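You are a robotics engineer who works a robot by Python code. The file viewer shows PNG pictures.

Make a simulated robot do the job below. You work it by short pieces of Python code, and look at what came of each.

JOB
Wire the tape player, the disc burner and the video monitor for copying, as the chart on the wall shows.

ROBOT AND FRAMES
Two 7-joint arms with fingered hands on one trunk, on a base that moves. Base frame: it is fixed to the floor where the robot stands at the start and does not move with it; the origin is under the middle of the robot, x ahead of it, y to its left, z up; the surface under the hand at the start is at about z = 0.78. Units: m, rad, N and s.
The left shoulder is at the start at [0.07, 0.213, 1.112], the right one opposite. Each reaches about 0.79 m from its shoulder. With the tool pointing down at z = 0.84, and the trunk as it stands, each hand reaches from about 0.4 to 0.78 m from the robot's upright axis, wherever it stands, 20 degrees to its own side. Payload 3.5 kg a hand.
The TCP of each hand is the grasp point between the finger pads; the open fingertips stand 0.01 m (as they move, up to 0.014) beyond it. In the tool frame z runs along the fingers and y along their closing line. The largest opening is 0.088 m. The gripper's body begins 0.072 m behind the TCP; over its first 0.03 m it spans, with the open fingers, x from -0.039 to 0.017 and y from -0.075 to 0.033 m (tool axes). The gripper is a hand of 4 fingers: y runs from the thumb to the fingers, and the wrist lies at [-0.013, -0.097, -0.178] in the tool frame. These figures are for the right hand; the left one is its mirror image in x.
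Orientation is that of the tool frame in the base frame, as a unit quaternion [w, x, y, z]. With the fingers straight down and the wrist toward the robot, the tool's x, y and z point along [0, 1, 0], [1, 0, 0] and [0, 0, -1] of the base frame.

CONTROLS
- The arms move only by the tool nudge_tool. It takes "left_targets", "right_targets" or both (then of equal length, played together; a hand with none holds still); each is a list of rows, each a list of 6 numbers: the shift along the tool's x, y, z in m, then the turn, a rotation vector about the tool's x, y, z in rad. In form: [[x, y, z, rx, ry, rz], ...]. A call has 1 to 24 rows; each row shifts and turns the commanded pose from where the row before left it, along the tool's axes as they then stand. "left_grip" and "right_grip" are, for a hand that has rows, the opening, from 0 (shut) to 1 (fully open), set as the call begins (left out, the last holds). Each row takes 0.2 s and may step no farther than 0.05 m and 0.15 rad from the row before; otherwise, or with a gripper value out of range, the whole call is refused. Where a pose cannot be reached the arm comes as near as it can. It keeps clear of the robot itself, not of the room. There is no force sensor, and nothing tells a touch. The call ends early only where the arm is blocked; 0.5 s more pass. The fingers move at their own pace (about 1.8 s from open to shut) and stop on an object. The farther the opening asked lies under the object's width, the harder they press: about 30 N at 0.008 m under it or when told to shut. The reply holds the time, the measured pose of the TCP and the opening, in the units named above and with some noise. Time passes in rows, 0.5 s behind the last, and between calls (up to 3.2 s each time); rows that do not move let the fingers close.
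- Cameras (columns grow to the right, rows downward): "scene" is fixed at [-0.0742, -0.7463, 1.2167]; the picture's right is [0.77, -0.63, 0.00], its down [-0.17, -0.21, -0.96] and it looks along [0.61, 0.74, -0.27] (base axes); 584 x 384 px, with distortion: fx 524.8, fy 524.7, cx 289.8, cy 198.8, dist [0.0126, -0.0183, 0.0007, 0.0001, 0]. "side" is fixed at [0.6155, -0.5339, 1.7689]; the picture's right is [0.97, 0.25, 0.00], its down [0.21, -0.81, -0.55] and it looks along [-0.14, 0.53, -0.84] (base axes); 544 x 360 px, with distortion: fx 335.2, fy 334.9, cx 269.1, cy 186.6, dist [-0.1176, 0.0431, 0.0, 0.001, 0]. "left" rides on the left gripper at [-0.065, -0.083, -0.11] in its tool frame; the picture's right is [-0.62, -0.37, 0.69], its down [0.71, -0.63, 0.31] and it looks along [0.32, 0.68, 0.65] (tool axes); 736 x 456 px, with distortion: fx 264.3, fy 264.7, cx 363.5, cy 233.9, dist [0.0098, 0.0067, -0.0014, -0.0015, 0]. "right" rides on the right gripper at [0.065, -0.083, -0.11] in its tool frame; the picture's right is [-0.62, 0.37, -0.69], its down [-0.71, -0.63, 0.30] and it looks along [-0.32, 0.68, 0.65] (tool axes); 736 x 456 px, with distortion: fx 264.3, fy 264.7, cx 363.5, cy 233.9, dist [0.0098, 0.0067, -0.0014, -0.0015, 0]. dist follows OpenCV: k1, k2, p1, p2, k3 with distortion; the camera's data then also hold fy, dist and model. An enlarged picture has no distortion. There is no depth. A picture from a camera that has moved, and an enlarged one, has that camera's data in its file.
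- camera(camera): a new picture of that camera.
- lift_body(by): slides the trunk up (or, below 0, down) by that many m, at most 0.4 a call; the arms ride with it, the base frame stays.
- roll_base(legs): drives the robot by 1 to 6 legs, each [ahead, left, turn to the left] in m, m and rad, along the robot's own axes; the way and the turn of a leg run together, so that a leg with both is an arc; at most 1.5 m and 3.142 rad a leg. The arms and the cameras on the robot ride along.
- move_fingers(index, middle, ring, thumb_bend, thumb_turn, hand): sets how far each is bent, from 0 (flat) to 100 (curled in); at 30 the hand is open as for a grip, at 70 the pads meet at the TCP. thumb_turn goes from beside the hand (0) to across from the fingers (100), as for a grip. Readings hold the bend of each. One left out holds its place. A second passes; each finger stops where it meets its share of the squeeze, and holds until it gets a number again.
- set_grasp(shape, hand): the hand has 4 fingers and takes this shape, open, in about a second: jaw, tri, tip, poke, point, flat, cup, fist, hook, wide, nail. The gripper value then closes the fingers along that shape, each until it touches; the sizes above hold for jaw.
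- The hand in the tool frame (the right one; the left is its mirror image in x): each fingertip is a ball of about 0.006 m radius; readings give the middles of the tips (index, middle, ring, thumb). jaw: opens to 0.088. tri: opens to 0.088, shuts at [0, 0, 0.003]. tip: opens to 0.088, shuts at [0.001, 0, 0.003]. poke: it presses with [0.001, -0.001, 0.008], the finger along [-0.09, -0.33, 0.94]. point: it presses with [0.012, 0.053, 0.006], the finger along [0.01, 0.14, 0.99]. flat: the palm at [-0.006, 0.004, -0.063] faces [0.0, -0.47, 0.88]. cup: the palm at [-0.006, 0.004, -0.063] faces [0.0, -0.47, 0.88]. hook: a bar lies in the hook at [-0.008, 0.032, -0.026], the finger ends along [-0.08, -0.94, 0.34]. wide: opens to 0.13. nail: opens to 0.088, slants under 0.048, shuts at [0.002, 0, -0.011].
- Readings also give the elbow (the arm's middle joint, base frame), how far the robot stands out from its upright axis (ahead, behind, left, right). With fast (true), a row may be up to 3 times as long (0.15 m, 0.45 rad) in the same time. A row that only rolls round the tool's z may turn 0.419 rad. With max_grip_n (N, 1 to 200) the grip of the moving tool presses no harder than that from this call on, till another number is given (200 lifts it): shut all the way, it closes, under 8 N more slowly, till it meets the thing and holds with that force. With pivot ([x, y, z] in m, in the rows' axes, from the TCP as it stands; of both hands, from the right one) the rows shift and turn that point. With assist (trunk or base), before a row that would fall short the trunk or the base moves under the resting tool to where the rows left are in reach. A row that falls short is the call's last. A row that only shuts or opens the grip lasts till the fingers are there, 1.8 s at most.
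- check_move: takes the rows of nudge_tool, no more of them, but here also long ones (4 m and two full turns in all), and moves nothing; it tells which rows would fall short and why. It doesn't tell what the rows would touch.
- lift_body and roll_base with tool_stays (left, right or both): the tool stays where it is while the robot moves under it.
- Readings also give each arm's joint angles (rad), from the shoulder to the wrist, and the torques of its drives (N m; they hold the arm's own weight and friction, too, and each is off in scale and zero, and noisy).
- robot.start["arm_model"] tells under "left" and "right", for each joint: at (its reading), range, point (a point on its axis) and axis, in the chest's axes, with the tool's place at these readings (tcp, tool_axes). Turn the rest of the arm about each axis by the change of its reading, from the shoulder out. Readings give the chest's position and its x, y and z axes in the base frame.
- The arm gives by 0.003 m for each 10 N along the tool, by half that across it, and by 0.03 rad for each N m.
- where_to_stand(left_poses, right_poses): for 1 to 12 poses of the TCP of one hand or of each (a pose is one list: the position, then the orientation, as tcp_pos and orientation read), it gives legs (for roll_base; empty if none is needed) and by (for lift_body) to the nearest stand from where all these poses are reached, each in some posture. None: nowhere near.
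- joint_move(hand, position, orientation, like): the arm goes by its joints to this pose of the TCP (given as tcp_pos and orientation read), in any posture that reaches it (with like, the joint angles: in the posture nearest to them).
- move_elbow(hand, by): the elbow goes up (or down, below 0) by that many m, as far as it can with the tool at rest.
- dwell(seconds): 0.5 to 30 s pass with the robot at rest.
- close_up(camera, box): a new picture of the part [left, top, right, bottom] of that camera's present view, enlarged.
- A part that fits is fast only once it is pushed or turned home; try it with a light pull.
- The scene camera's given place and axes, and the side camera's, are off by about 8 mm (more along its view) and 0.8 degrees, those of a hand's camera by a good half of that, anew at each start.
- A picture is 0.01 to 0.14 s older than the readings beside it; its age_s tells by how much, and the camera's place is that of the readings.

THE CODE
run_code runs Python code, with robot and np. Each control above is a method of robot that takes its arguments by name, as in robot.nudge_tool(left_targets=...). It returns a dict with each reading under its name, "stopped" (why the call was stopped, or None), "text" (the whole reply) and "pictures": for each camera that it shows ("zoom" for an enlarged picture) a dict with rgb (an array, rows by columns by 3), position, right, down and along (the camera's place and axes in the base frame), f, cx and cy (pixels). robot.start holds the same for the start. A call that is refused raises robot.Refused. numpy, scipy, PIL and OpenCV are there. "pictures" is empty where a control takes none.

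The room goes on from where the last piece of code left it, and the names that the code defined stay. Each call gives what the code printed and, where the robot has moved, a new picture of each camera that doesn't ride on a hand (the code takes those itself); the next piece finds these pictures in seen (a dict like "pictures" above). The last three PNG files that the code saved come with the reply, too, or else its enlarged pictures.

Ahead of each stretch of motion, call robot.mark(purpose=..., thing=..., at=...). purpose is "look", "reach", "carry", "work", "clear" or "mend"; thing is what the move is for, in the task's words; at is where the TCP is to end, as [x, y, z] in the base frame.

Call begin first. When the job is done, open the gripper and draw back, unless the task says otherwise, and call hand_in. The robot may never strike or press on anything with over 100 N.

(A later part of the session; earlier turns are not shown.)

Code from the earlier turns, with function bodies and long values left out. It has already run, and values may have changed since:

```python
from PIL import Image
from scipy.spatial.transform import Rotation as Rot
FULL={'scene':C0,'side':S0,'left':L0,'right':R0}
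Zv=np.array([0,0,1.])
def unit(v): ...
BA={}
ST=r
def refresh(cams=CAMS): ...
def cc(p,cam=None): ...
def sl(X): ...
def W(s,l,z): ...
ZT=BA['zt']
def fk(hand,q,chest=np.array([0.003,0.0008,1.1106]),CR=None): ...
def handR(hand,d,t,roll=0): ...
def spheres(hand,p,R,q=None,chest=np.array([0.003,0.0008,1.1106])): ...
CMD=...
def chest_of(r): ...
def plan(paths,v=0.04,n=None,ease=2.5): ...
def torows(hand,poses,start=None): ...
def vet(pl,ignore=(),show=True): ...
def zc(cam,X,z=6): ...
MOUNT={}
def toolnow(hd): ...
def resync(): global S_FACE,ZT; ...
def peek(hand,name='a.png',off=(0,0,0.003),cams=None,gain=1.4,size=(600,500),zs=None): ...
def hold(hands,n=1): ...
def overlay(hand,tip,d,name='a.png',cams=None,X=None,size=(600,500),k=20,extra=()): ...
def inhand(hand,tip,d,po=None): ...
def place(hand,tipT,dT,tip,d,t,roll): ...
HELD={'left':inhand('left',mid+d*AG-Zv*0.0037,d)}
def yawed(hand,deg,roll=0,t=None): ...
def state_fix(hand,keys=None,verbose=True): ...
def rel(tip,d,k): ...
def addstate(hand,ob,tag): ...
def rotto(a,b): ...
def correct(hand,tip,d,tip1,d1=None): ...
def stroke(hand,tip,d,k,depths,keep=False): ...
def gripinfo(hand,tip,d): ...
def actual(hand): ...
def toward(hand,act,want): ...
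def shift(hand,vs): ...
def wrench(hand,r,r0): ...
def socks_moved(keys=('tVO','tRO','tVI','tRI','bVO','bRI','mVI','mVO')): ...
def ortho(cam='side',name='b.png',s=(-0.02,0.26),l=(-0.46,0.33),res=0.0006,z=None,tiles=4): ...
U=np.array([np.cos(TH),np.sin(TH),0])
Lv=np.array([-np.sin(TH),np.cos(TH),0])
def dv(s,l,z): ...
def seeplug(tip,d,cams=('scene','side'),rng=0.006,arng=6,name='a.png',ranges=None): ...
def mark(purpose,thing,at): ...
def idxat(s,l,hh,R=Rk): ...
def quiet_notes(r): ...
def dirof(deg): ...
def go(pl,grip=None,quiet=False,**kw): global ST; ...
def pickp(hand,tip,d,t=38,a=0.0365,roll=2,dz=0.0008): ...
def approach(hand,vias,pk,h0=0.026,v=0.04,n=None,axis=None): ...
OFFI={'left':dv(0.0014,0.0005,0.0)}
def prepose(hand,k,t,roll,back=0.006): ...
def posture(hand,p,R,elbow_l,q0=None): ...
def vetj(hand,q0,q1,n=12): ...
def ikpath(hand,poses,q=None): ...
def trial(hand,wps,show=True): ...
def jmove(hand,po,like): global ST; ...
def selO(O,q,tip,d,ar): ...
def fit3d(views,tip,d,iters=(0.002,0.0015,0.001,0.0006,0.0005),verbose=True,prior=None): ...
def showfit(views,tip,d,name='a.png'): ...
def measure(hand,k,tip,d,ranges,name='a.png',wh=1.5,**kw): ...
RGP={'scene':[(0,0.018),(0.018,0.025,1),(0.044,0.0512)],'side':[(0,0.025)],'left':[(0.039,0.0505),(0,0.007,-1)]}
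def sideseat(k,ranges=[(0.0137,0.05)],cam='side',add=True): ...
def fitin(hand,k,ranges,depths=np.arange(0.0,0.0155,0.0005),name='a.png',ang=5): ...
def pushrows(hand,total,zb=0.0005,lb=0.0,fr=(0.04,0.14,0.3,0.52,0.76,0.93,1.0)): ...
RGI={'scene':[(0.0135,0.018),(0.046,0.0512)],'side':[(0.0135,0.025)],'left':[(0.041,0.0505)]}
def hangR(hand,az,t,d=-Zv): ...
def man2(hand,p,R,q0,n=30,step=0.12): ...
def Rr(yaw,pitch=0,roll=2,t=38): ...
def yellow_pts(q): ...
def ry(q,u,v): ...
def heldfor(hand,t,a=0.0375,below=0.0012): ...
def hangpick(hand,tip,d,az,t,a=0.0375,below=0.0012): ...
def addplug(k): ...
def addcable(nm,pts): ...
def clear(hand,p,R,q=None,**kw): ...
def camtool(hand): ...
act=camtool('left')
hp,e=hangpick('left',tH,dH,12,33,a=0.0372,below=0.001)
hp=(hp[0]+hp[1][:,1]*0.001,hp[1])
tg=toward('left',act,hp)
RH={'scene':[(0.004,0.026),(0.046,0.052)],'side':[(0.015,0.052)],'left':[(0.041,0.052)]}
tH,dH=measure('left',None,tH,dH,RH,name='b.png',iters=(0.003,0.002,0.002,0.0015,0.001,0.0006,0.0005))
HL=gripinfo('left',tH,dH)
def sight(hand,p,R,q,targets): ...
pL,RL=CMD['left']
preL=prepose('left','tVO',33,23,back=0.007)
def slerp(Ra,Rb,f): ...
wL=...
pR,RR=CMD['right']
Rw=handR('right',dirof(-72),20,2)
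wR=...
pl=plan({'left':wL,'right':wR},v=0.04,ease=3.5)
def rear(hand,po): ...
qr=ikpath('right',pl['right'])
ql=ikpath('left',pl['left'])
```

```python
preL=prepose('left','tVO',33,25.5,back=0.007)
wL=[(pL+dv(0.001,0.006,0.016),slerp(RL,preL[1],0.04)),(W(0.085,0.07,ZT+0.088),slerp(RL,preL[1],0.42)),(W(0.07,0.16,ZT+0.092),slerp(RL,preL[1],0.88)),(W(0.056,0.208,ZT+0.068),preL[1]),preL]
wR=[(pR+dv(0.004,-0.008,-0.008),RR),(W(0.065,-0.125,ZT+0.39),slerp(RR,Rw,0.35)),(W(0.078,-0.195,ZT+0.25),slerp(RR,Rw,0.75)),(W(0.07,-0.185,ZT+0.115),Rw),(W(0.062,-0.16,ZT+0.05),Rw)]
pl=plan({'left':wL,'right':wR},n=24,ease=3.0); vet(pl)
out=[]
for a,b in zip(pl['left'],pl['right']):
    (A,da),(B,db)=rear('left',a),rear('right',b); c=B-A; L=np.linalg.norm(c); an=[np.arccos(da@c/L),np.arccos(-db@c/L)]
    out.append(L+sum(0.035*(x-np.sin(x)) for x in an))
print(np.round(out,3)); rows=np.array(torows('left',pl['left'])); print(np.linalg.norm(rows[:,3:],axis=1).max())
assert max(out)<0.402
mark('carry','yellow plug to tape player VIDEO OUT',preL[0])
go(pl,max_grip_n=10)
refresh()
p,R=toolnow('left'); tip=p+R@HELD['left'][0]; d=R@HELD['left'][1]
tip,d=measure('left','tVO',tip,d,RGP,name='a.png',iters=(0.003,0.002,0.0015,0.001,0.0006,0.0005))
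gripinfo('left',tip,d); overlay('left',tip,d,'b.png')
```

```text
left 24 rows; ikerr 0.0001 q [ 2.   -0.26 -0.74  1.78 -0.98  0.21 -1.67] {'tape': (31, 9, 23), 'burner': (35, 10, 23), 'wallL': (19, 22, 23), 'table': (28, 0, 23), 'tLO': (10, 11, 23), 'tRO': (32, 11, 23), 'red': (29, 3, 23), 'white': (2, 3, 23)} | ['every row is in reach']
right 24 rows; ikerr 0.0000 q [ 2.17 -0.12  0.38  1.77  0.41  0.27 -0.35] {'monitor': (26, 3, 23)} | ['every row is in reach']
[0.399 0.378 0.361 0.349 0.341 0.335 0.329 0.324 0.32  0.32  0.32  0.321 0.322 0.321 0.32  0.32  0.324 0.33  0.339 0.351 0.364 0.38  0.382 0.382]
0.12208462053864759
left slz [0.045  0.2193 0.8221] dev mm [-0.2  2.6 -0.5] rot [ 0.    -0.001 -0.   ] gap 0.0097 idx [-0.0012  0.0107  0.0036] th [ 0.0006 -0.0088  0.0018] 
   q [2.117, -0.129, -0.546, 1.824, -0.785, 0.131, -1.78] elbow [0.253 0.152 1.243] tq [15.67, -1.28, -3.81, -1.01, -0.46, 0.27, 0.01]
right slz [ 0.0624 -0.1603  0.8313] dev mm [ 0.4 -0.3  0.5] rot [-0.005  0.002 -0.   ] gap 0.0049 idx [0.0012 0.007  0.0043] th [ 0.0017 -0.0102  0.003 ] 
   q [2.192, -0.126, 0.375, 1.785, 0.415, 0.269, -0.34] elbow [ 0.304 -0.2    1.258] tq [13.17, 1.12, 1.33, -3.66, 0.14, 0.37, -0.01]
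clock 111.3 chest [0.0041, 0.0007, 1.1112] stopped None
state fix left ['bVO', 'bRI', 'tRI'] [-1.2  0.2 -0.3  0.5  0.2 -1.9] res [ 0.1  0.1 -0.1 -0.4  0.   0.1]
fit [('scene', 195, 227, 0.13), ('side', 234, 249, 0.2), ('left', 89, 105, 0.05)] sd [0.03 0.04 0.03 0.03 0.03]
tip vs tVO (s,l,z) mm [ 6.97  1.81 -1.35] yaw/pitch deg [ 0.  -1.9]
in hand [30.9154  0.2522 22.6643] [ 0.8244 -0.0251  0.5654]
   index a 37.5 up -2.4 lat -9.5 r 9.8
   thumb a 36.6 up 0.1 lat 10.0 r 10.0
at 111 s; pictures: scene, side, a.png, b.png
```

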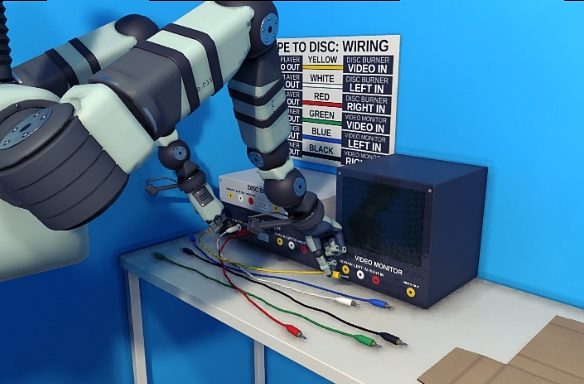

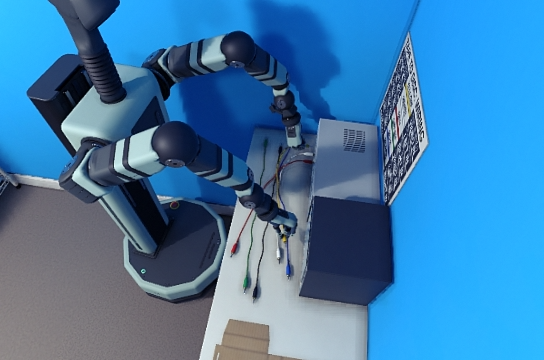

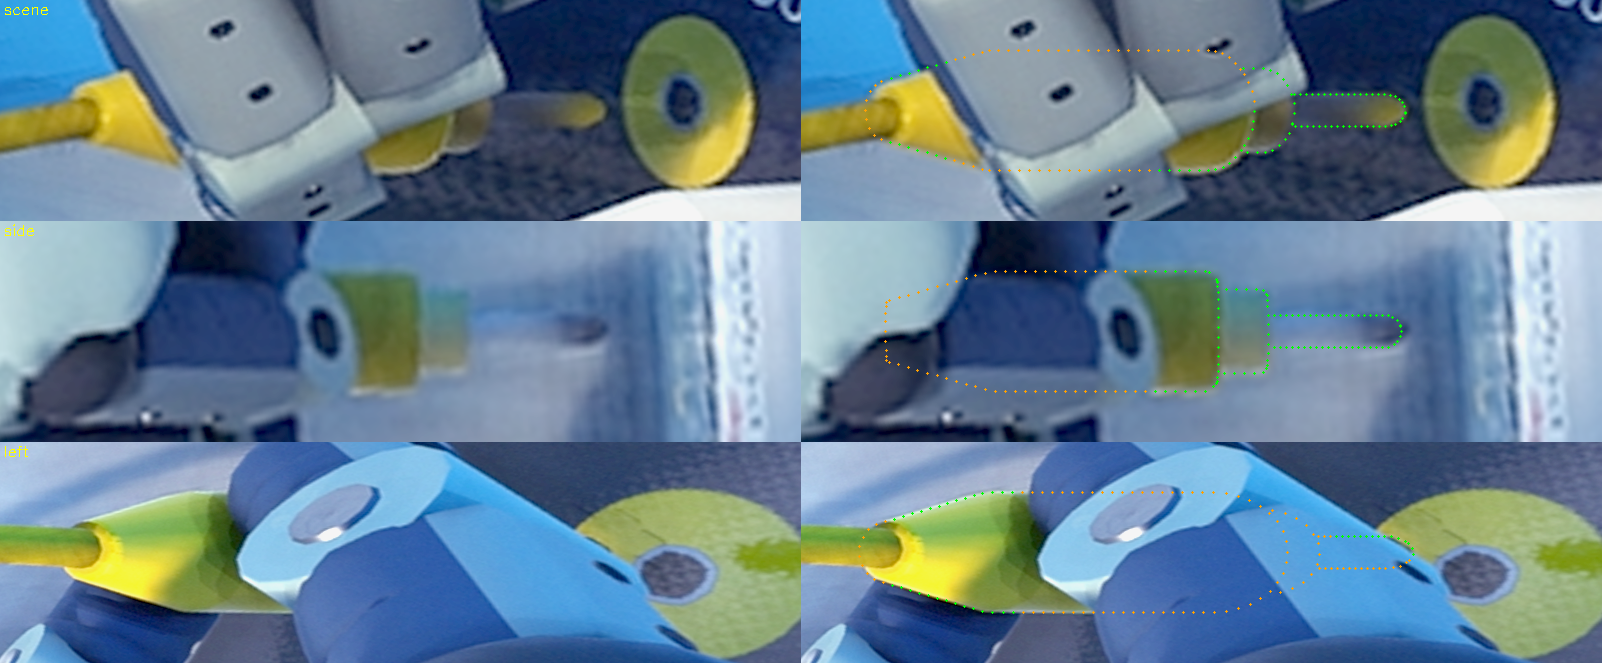

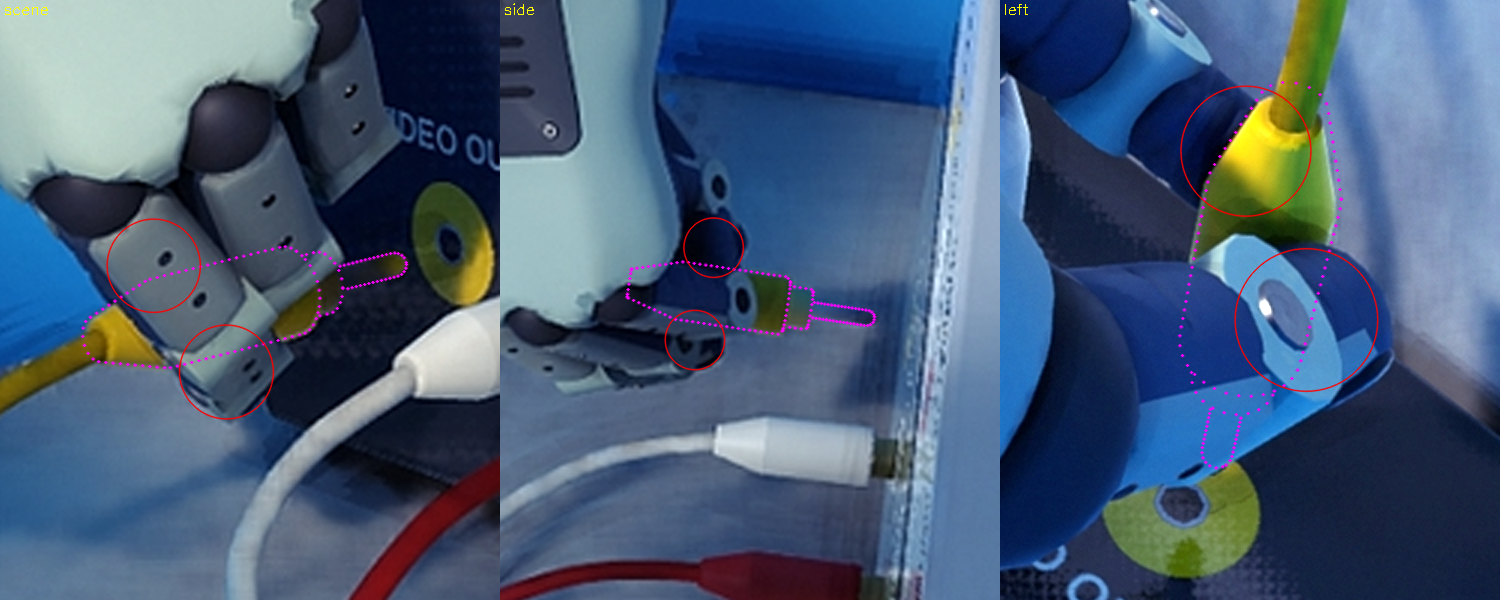

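```python
S=BA['sock']['tVO']
tg=correct('left',tip,d,S-U*0.002); p0,R0=CMD['left']
mark('work','yellow plug into tape player VIDEO OUT',tg[0]+U*0.016)
go({'left':[(p0+(tg[0]-p0)*0.6,slerp(R0,tg[1],0.7)),tg]})
refresh()
tip,d=measure('left','tVO',S-U*0.002,U,RGP,name='a.png',iters=(0.002,0.0015,0.001,0.0006,0.0005))
r_free=ST
```

```text
left slz [0.0398 0.216  0.8228] dev mm [-0.5  1.1  0.1] rot [-0.     0.003  0.001] gap 0.0097 idx [-0.0012  0.0107  0.0036] th [ 0.0006 -0.0088  0.0018] 
   q [2.115, -0.131, -0.539, 1.824, -0.778, 0.164, -1.784] elbow [0.252 0.152 1.242] tq [14.94, -1.39, -3.78, -1.47, -0.37, 0.39, 0.02]
clock 112.0 chest [0.0042, 0.0007, 1.1112] stopped None
state fix left ['bVO', 'bRI', 'tRI'] [ 0.1 -0.   0.8  0.9 -0.6 -0.1] res [-0.2  0.2  0.2 -0.2 -0.1  0.1]
fit [('scene', 188, 224, 0.15), ('side', 246, 249, 0.23), ('left', 89, 105, 0.08)] sd [0.02 0.04 0.04 0.04 0.03]
tip vs tVO (s,l,z) mm [ 1.88  0.41 -0.06] yaw/pitch deg [ 1.2 -0.7]
at 112 s; pictures: scene, side, a.png
```

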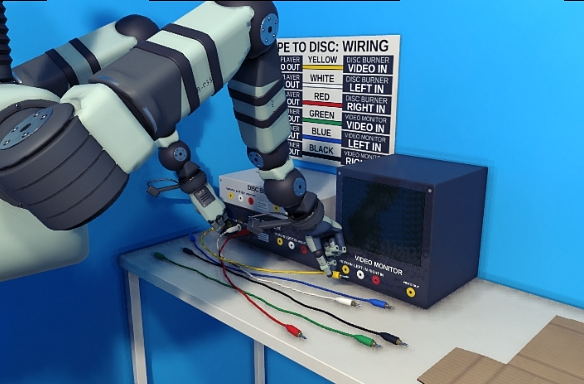

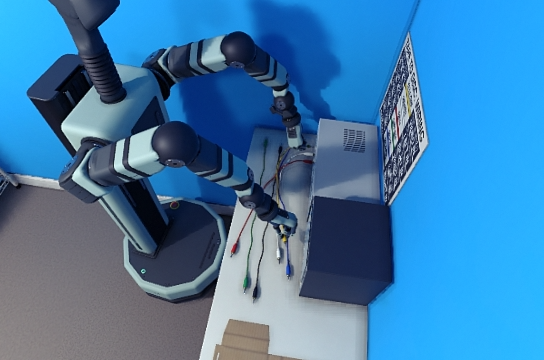

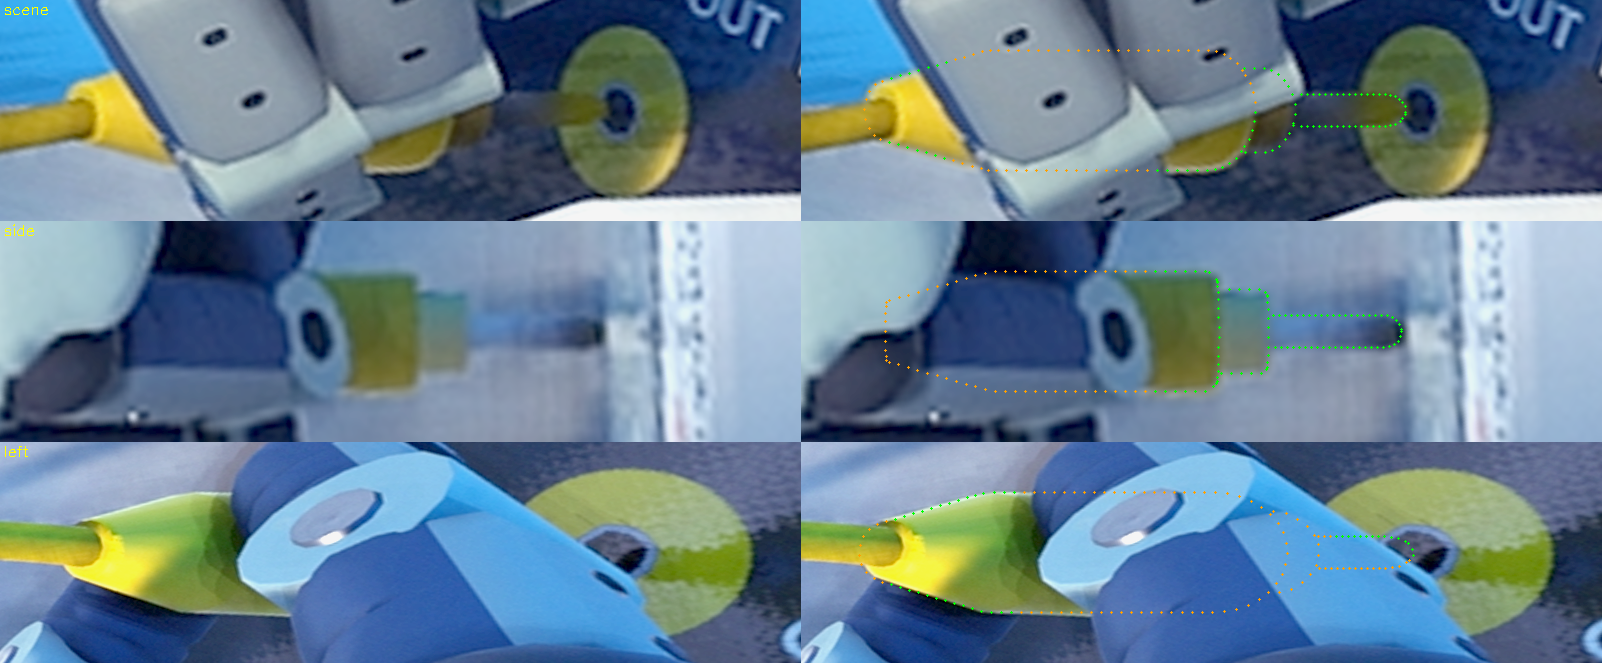

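```python
go(stroke('left',tip,d,'tVO',[0.0,0.003,0.0065,0.009],keep=True))
print(wrench('left',ST,r_free))
refresh()
tip,d=fitin('left','tVO',RGI); gripinfo('left',tip,d)
```

```text
left slz [0.032  0.2152 0.8228] dev mm [2.5 0.7 0.1] rot [-0.001  0.006  0.004] gap 0.0097 idx [-0.0012  0.0107  0.0036] th [-0.0009 -0.0076  0.0022] 
   q [2.103, -0.126, -0.536, 1.782, -0.771, 0.141, -1.759] elbow [0.25  0.152 1.238] tq [16.53, -0.66, -4.14, -3.31, -0.1, 1.03, -0.11]
clock 113.1 chest [0.0028, 0.0007, 1.111] stopped None
[ 3.6 -0.5 -0.8]
tVO depth 4.7 mm yaw 2.2 pitch 0.0 score 3.87
in hand [29.1994 -1.184  22.4284] [ 0.8165 -0.0625  0.5739]
   index a 36.4 up -2.1 lat -9.6 r 9.9
   thumb a 35.8 up -0.8 lat 8.7 r 8.7
at 113 s; pictures: scene, side, a.png
```

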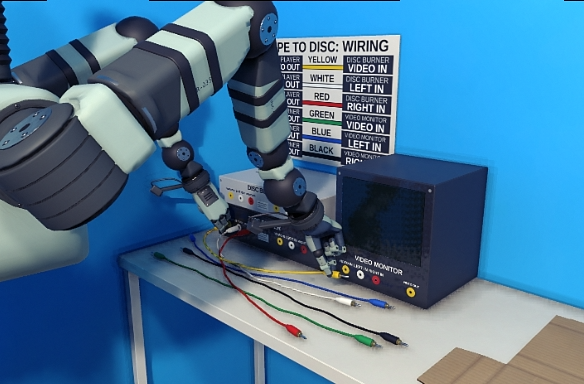

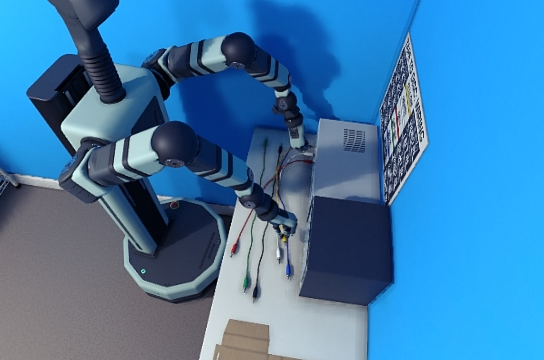

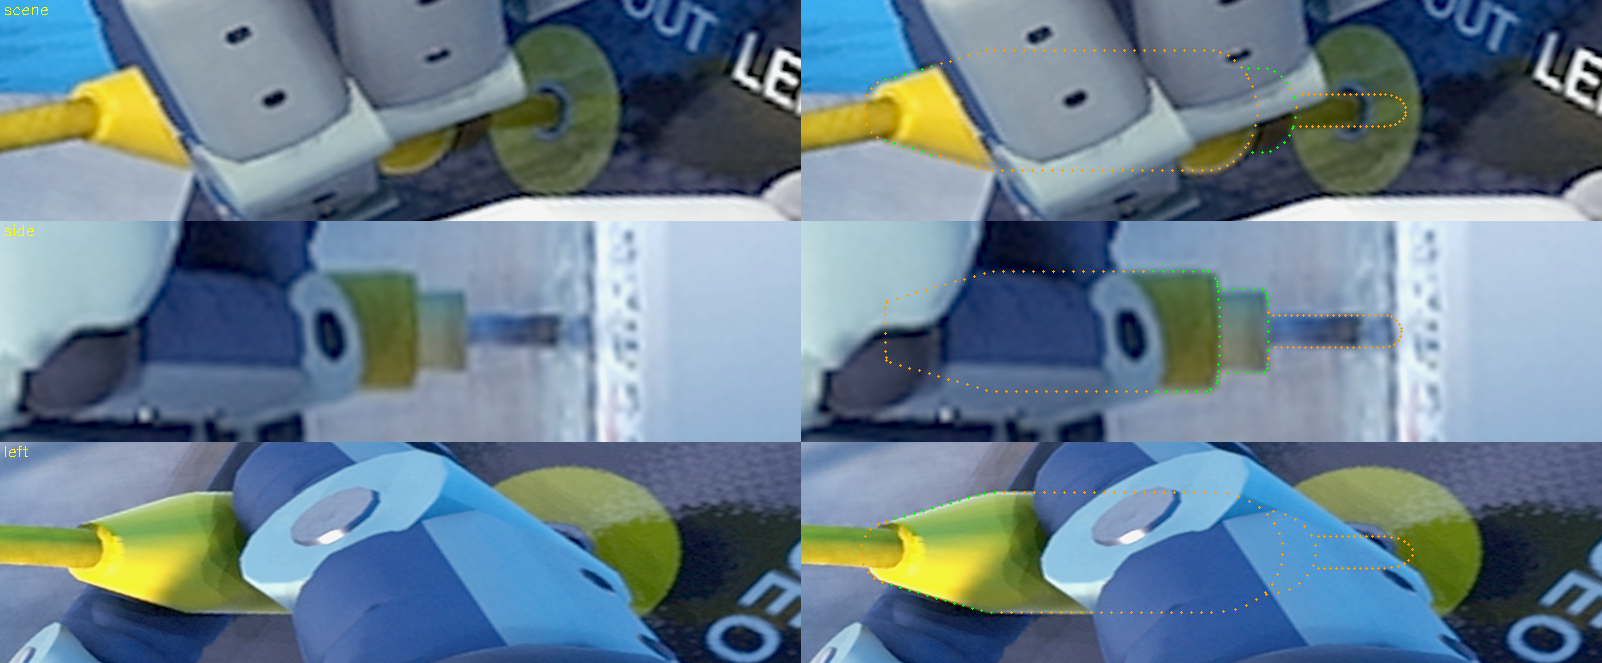

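```python
go(shift('left',[Lv*0.0005,Lv*0.001,Lv*0.0013+U*0.001,Lv*0.0015+U*0.002]),grip={'left':0.0},max_grip_n=30)
print(wrench('left',ST,r_free))
refresh()
tip,d=fitin('left','tVO',RGI); gripinfo('left',tip,d); overlay('left',tip,d,'b.png')
```

```text
left slz [0.0297 0.2146 0.8217] dev mm [ 2.3 -1.4 -1. ] rot [-0.002  0.005  0.001] gap 0.008 idx [-0.0012  0.0107  0.0036] th [-0.0011 -0.0067  0.0004] 
   q [2.1, -0.122, -0.536, 1.772, -0.771, 0.138, -1.758] elbow [0.25  0.155 1.24 ] tq [16.29, -0.34, -4.5, -2.99, -0.06, 0.94, -0.11]
clock 114.0 chest [0.0032, 0.0007, 1.111] stopped None
[ 2.7 -0.9 -1.3]
tVO depth 6.6 mm yaw 3.5 pitch 2.0 score 3.92
in hand [29.5928 -1.3017 21.5487] [ 0.827  -0.0974  0.5537]
   index a 36.6 up -2.2 lat -8.5 r 8.8
   thumb a 36.6 up 0.5 lat 9.0 r 9.0
at 114 s; pictures: scene, side, a.png, b.png
```

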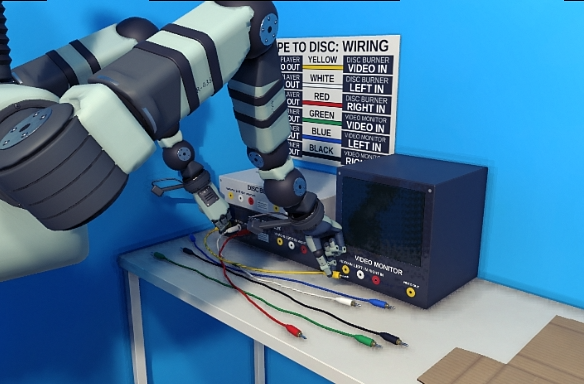

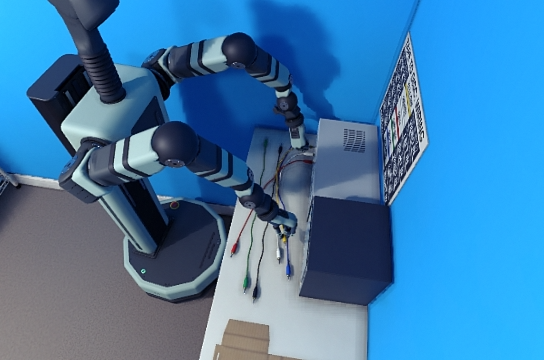

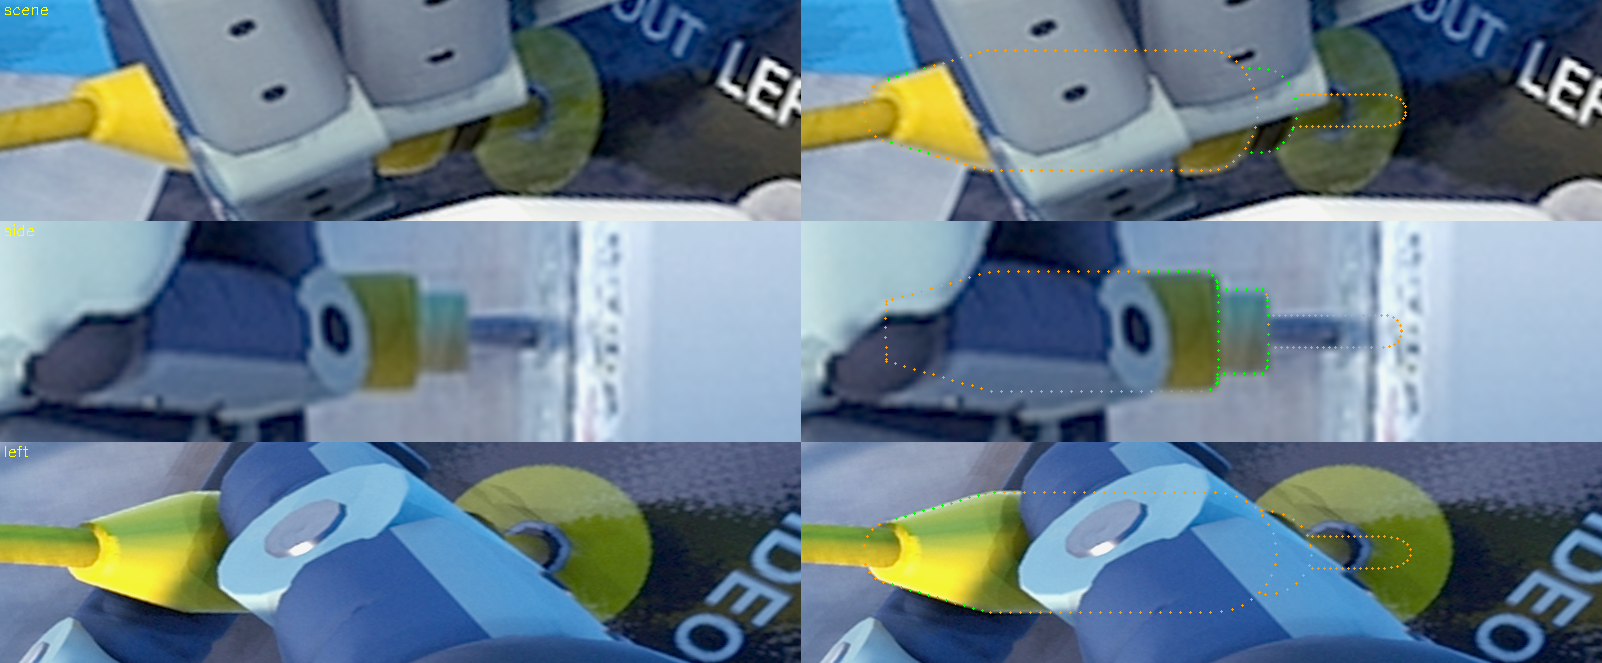

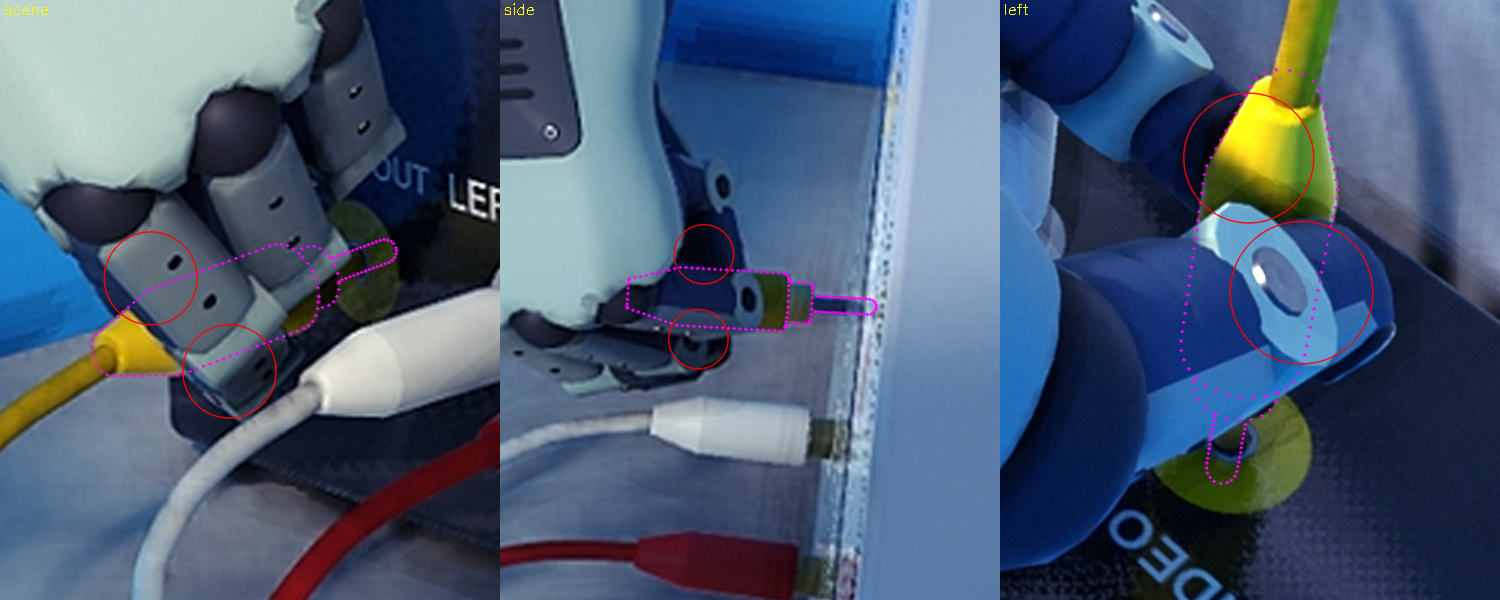

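```python
go(shift('left',[Lv*0.0016+Zv*0.001,Lv*0.0028+Zv*0.0016]))
print(wrench('left',ST,r_free))
refresh()
tip,d=fitin('left','tVO',RGI); gripinfo('left',tip,d)
```

```text
left slz [0.0298 0.2167 0.8237] dev mm [ 2.3 -2.  -0.6] rot [-0.003  0.006 -0.003] gap 0.0079 idx [-0.0012  0.0107  0.0036] th [-0.0001 -0.0072  0.0014] 
   q [2.101, -0.117, -0.541, 1.768, -0.777, 0.129, -1.763] elbow [0.245 0.157 1.239] tq [17.37, -0.06, -5.19, -3.08, 0.11, 1.0, -0.11]
clock 114.7 chest [0.0032, 0.0006, 1.111] stopped None
[ 1.8 -1.9 -4.1]
tVO depth 7.4 mm yaw 0.2 pitch -1.0 score 3.93
in hand [29.5039  1.4363 22.3752] [ 0.8177 -0.0268  0.5751]
   index a 36.2 up -2.3 lat -8.3 r 8.6
   thumb a 36.0 up 0.1 lat 9.6 r 9.6
at 115 s; pictures: scene, side, a.png
```

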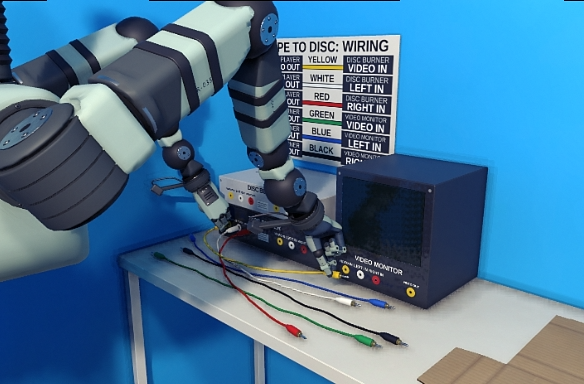

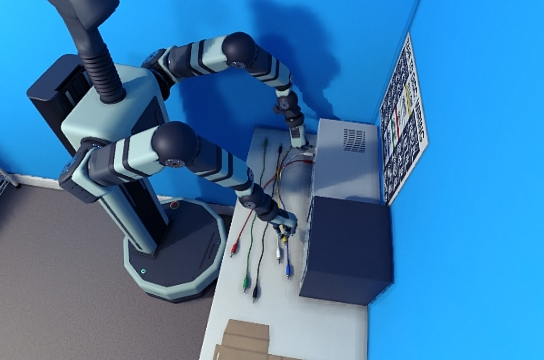

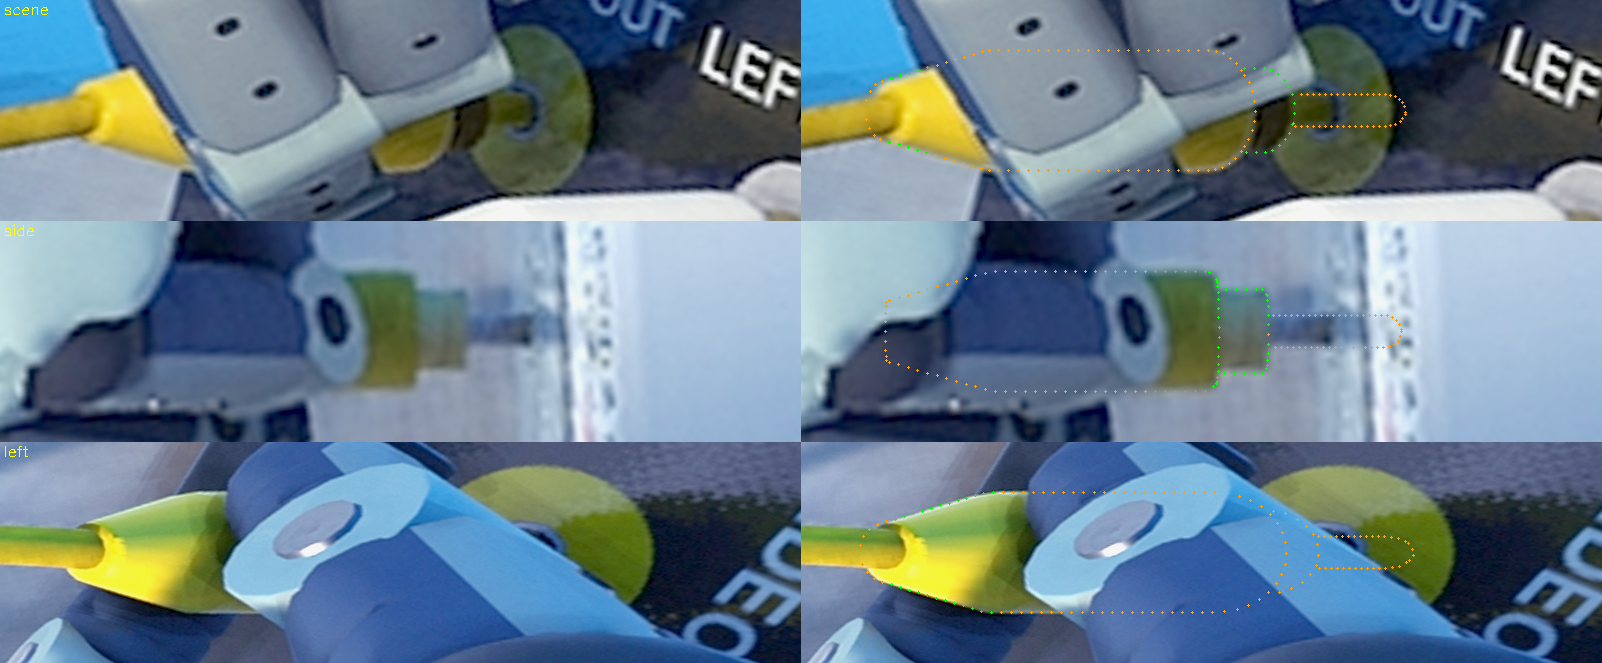

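```python
go(pushrows('left',0.009,0.0011,0.0011,fr=(0.15,0.45,0.8,1.0)))
print(wrench('left',ST,r_free))
refresh()
tip,d=fitin('left','tVO',RGI); gripinfo('left',tip,d)
```

```text
left slz [0.0241 0.2184 0.824 ] dev mm [ 5.6 -1.5 -1.4] rot [-0.007  0.014 -0.003] gap 0.0079 idx [-0.0012  0.0107  0.0036] th [-0.0005 -0.0061  0.001 ] 
   q [2.093, -0.108, -0.541, 1.731, -0.775, 0.101, -1.744] elbow [0.249 0.157 1.238] tq [19.23, -0.15, -5.86, -5.57, 0.8, 2.18, -0.24]
clock 116.0 chest [0.0027, 0.0003, 1.1108] stopped None
[ 8.8 -3.1 -3.4]
tVO depth 11.8 mm yaw -1.0 pitch -2.0 score 4.01
in hand [28.4617  2.4841 21.9738] [ 0.8181 -0.0028  0.5751]
   index a 34.9 up -2.0 lat -8.1 r 8.4
   thumb a 35.7 up 0.5 lat 8.7 r 8.7
at 116 s; pictures: scene, side, a.png
```

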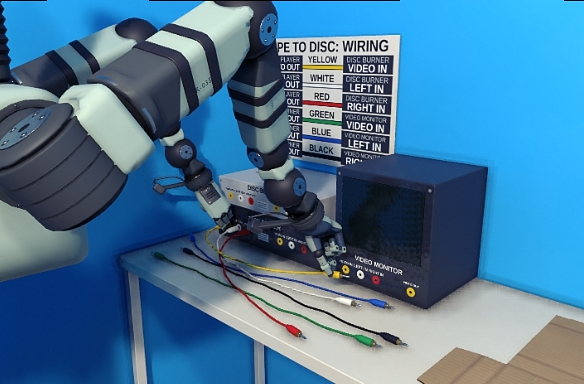

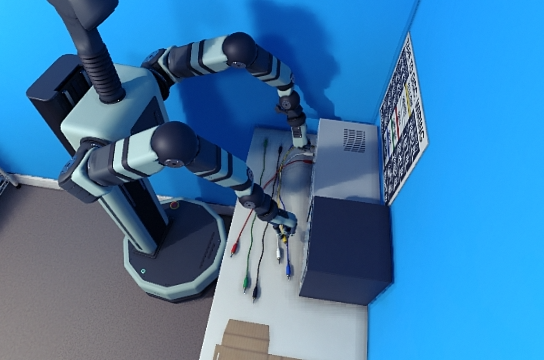

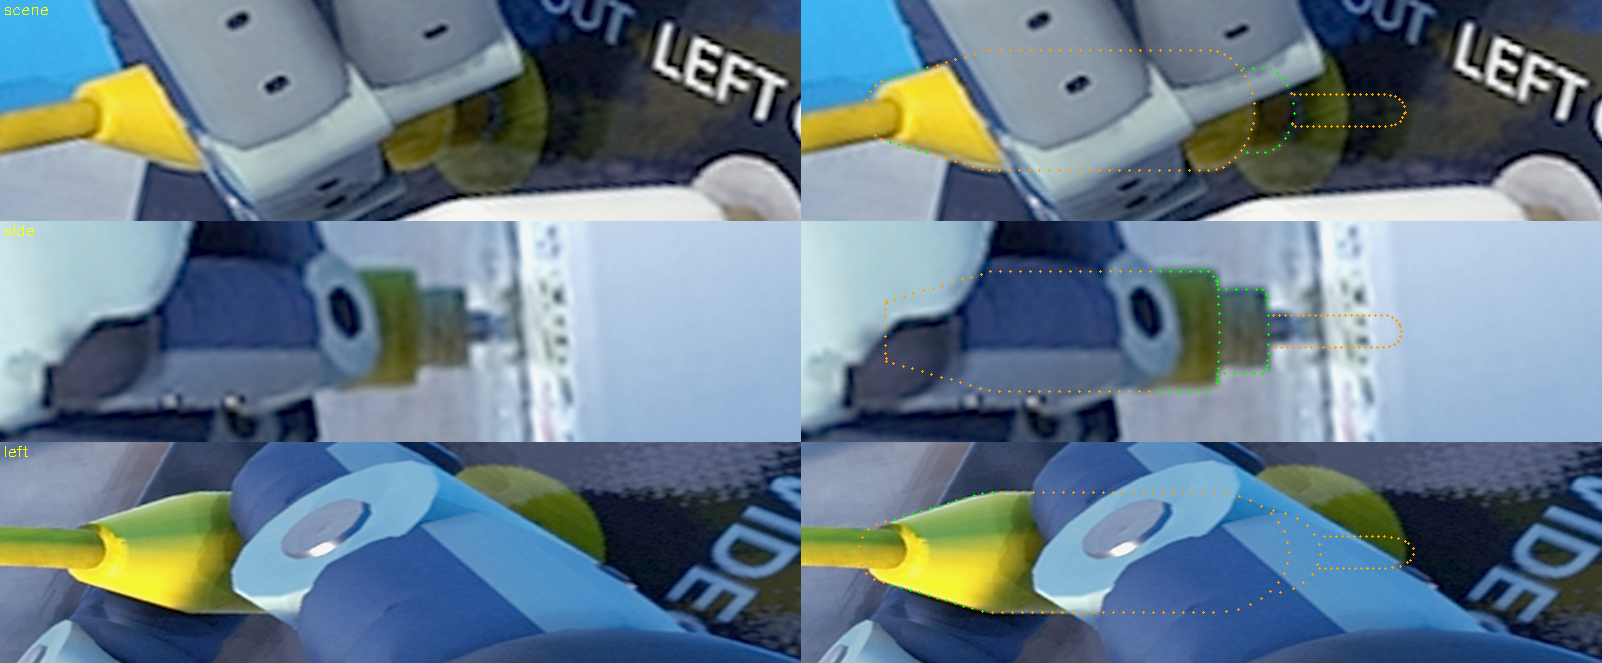

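```python
go(pushrows('left',0.0055,-0.0004,-0.0003,fr=(0.3,0.75,1.0)))
print(wrench('left',ST,r_free))
refresh()
tip,d=fitin('left','tVO',RGI); gripinfo('left',tip,d)
```

```text
left slz [0.0215 0.2176 0.823 ] dev mm [ 8.6 -1.9 -2. ] rot [-0.007  0.016 -0.002] gap 0.0078 idx [-0.0012  0.0107  0.0036] th [-0.0017 -0.0058  0.0019] 
   q [2.086, -0.105, -0.538, 1.71, -0.771, 0.091, -1.733] elbow [0.247 0.158 1.234] tq [20.36, -1.01, -5.51, -7.44, 1.09, 3.03, -0.39]
clock 116.8 chest [0.0027, 0.0003, 1.1114] stopped None
[14.6 -2.7 -1.5]
tVO depth 14.2 mm yaw -1.0 pitch -0.5 score 5.02
in hand [28.7843  2.0023 21.0673] [ 0.8327 -0.0144  0.5536]
   index a 34.8 up -2.1 lat -8.2 r 8.5
   thumb a 35.9 up -0.9 lat 8.3 r 8.4
at 117 s; pictures: scene, side, a.png
```

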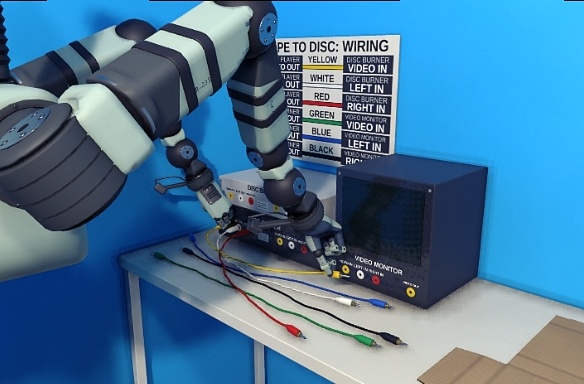

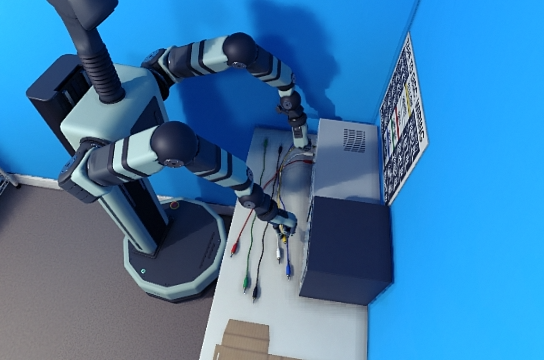

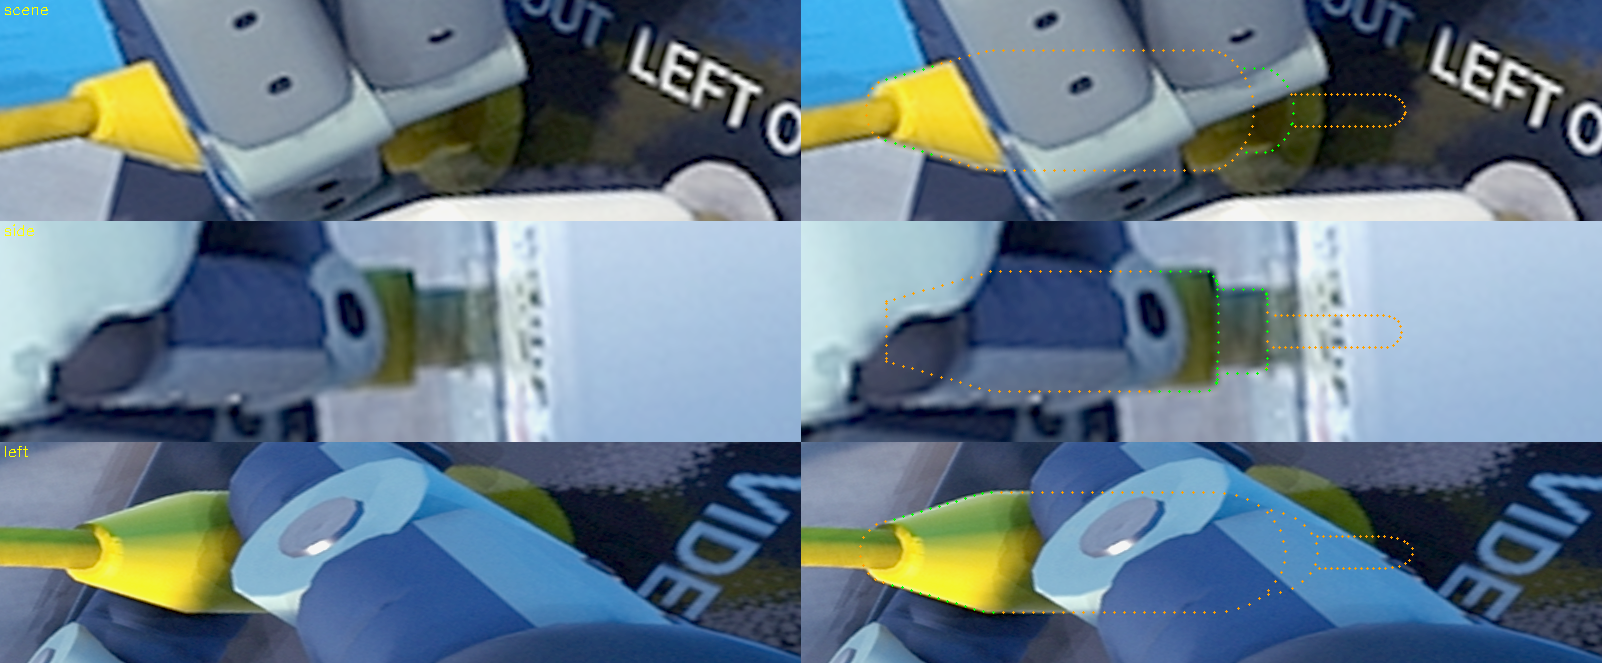

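```python
go(pushrows('left',-0.012,-0.0014,-0.002,fr=(.45,.85,1)))
print(wrench('left',ST,r_free))
refresh()
tip,d=fitin('left','tVO',RGI)
o=ortho('side','b.png')
Image.fromarray(zc('scene',W(0.1,0.17,ZT+0.02),4)['rgb']).resize((1168,768),Image.BICUBIC).save('c.png')
```

```text
left slz [0.0223 0.2175 0.822 ] dev mm [-2.6 -0.1 -1.6] rot [ 0.003  0.001 -0.001] gap 0.0081 idx [-0.0012  0.0107  0.0036] th [ 0.0002 -0.0072  0.0009] 
   q [2.098, -0.115, -0.539, 1.752, -0.77, 0.127, -1.758] elbow [0.248 0.156 1.24 ] tq [16.92, -1.23, -4.68, -1.1, -0.25, 0.36, -0.05]
clock 117.5 chest [0.0036, 0.0017, 1.1112] stopped None
[-2.7 -1.3 -5.2]
tVO depth 14.1 mm yaw -1.0 pitch -0.5 score 4.79
at 118 s; pictures: scene, side, a.png, b.png, c.png
```

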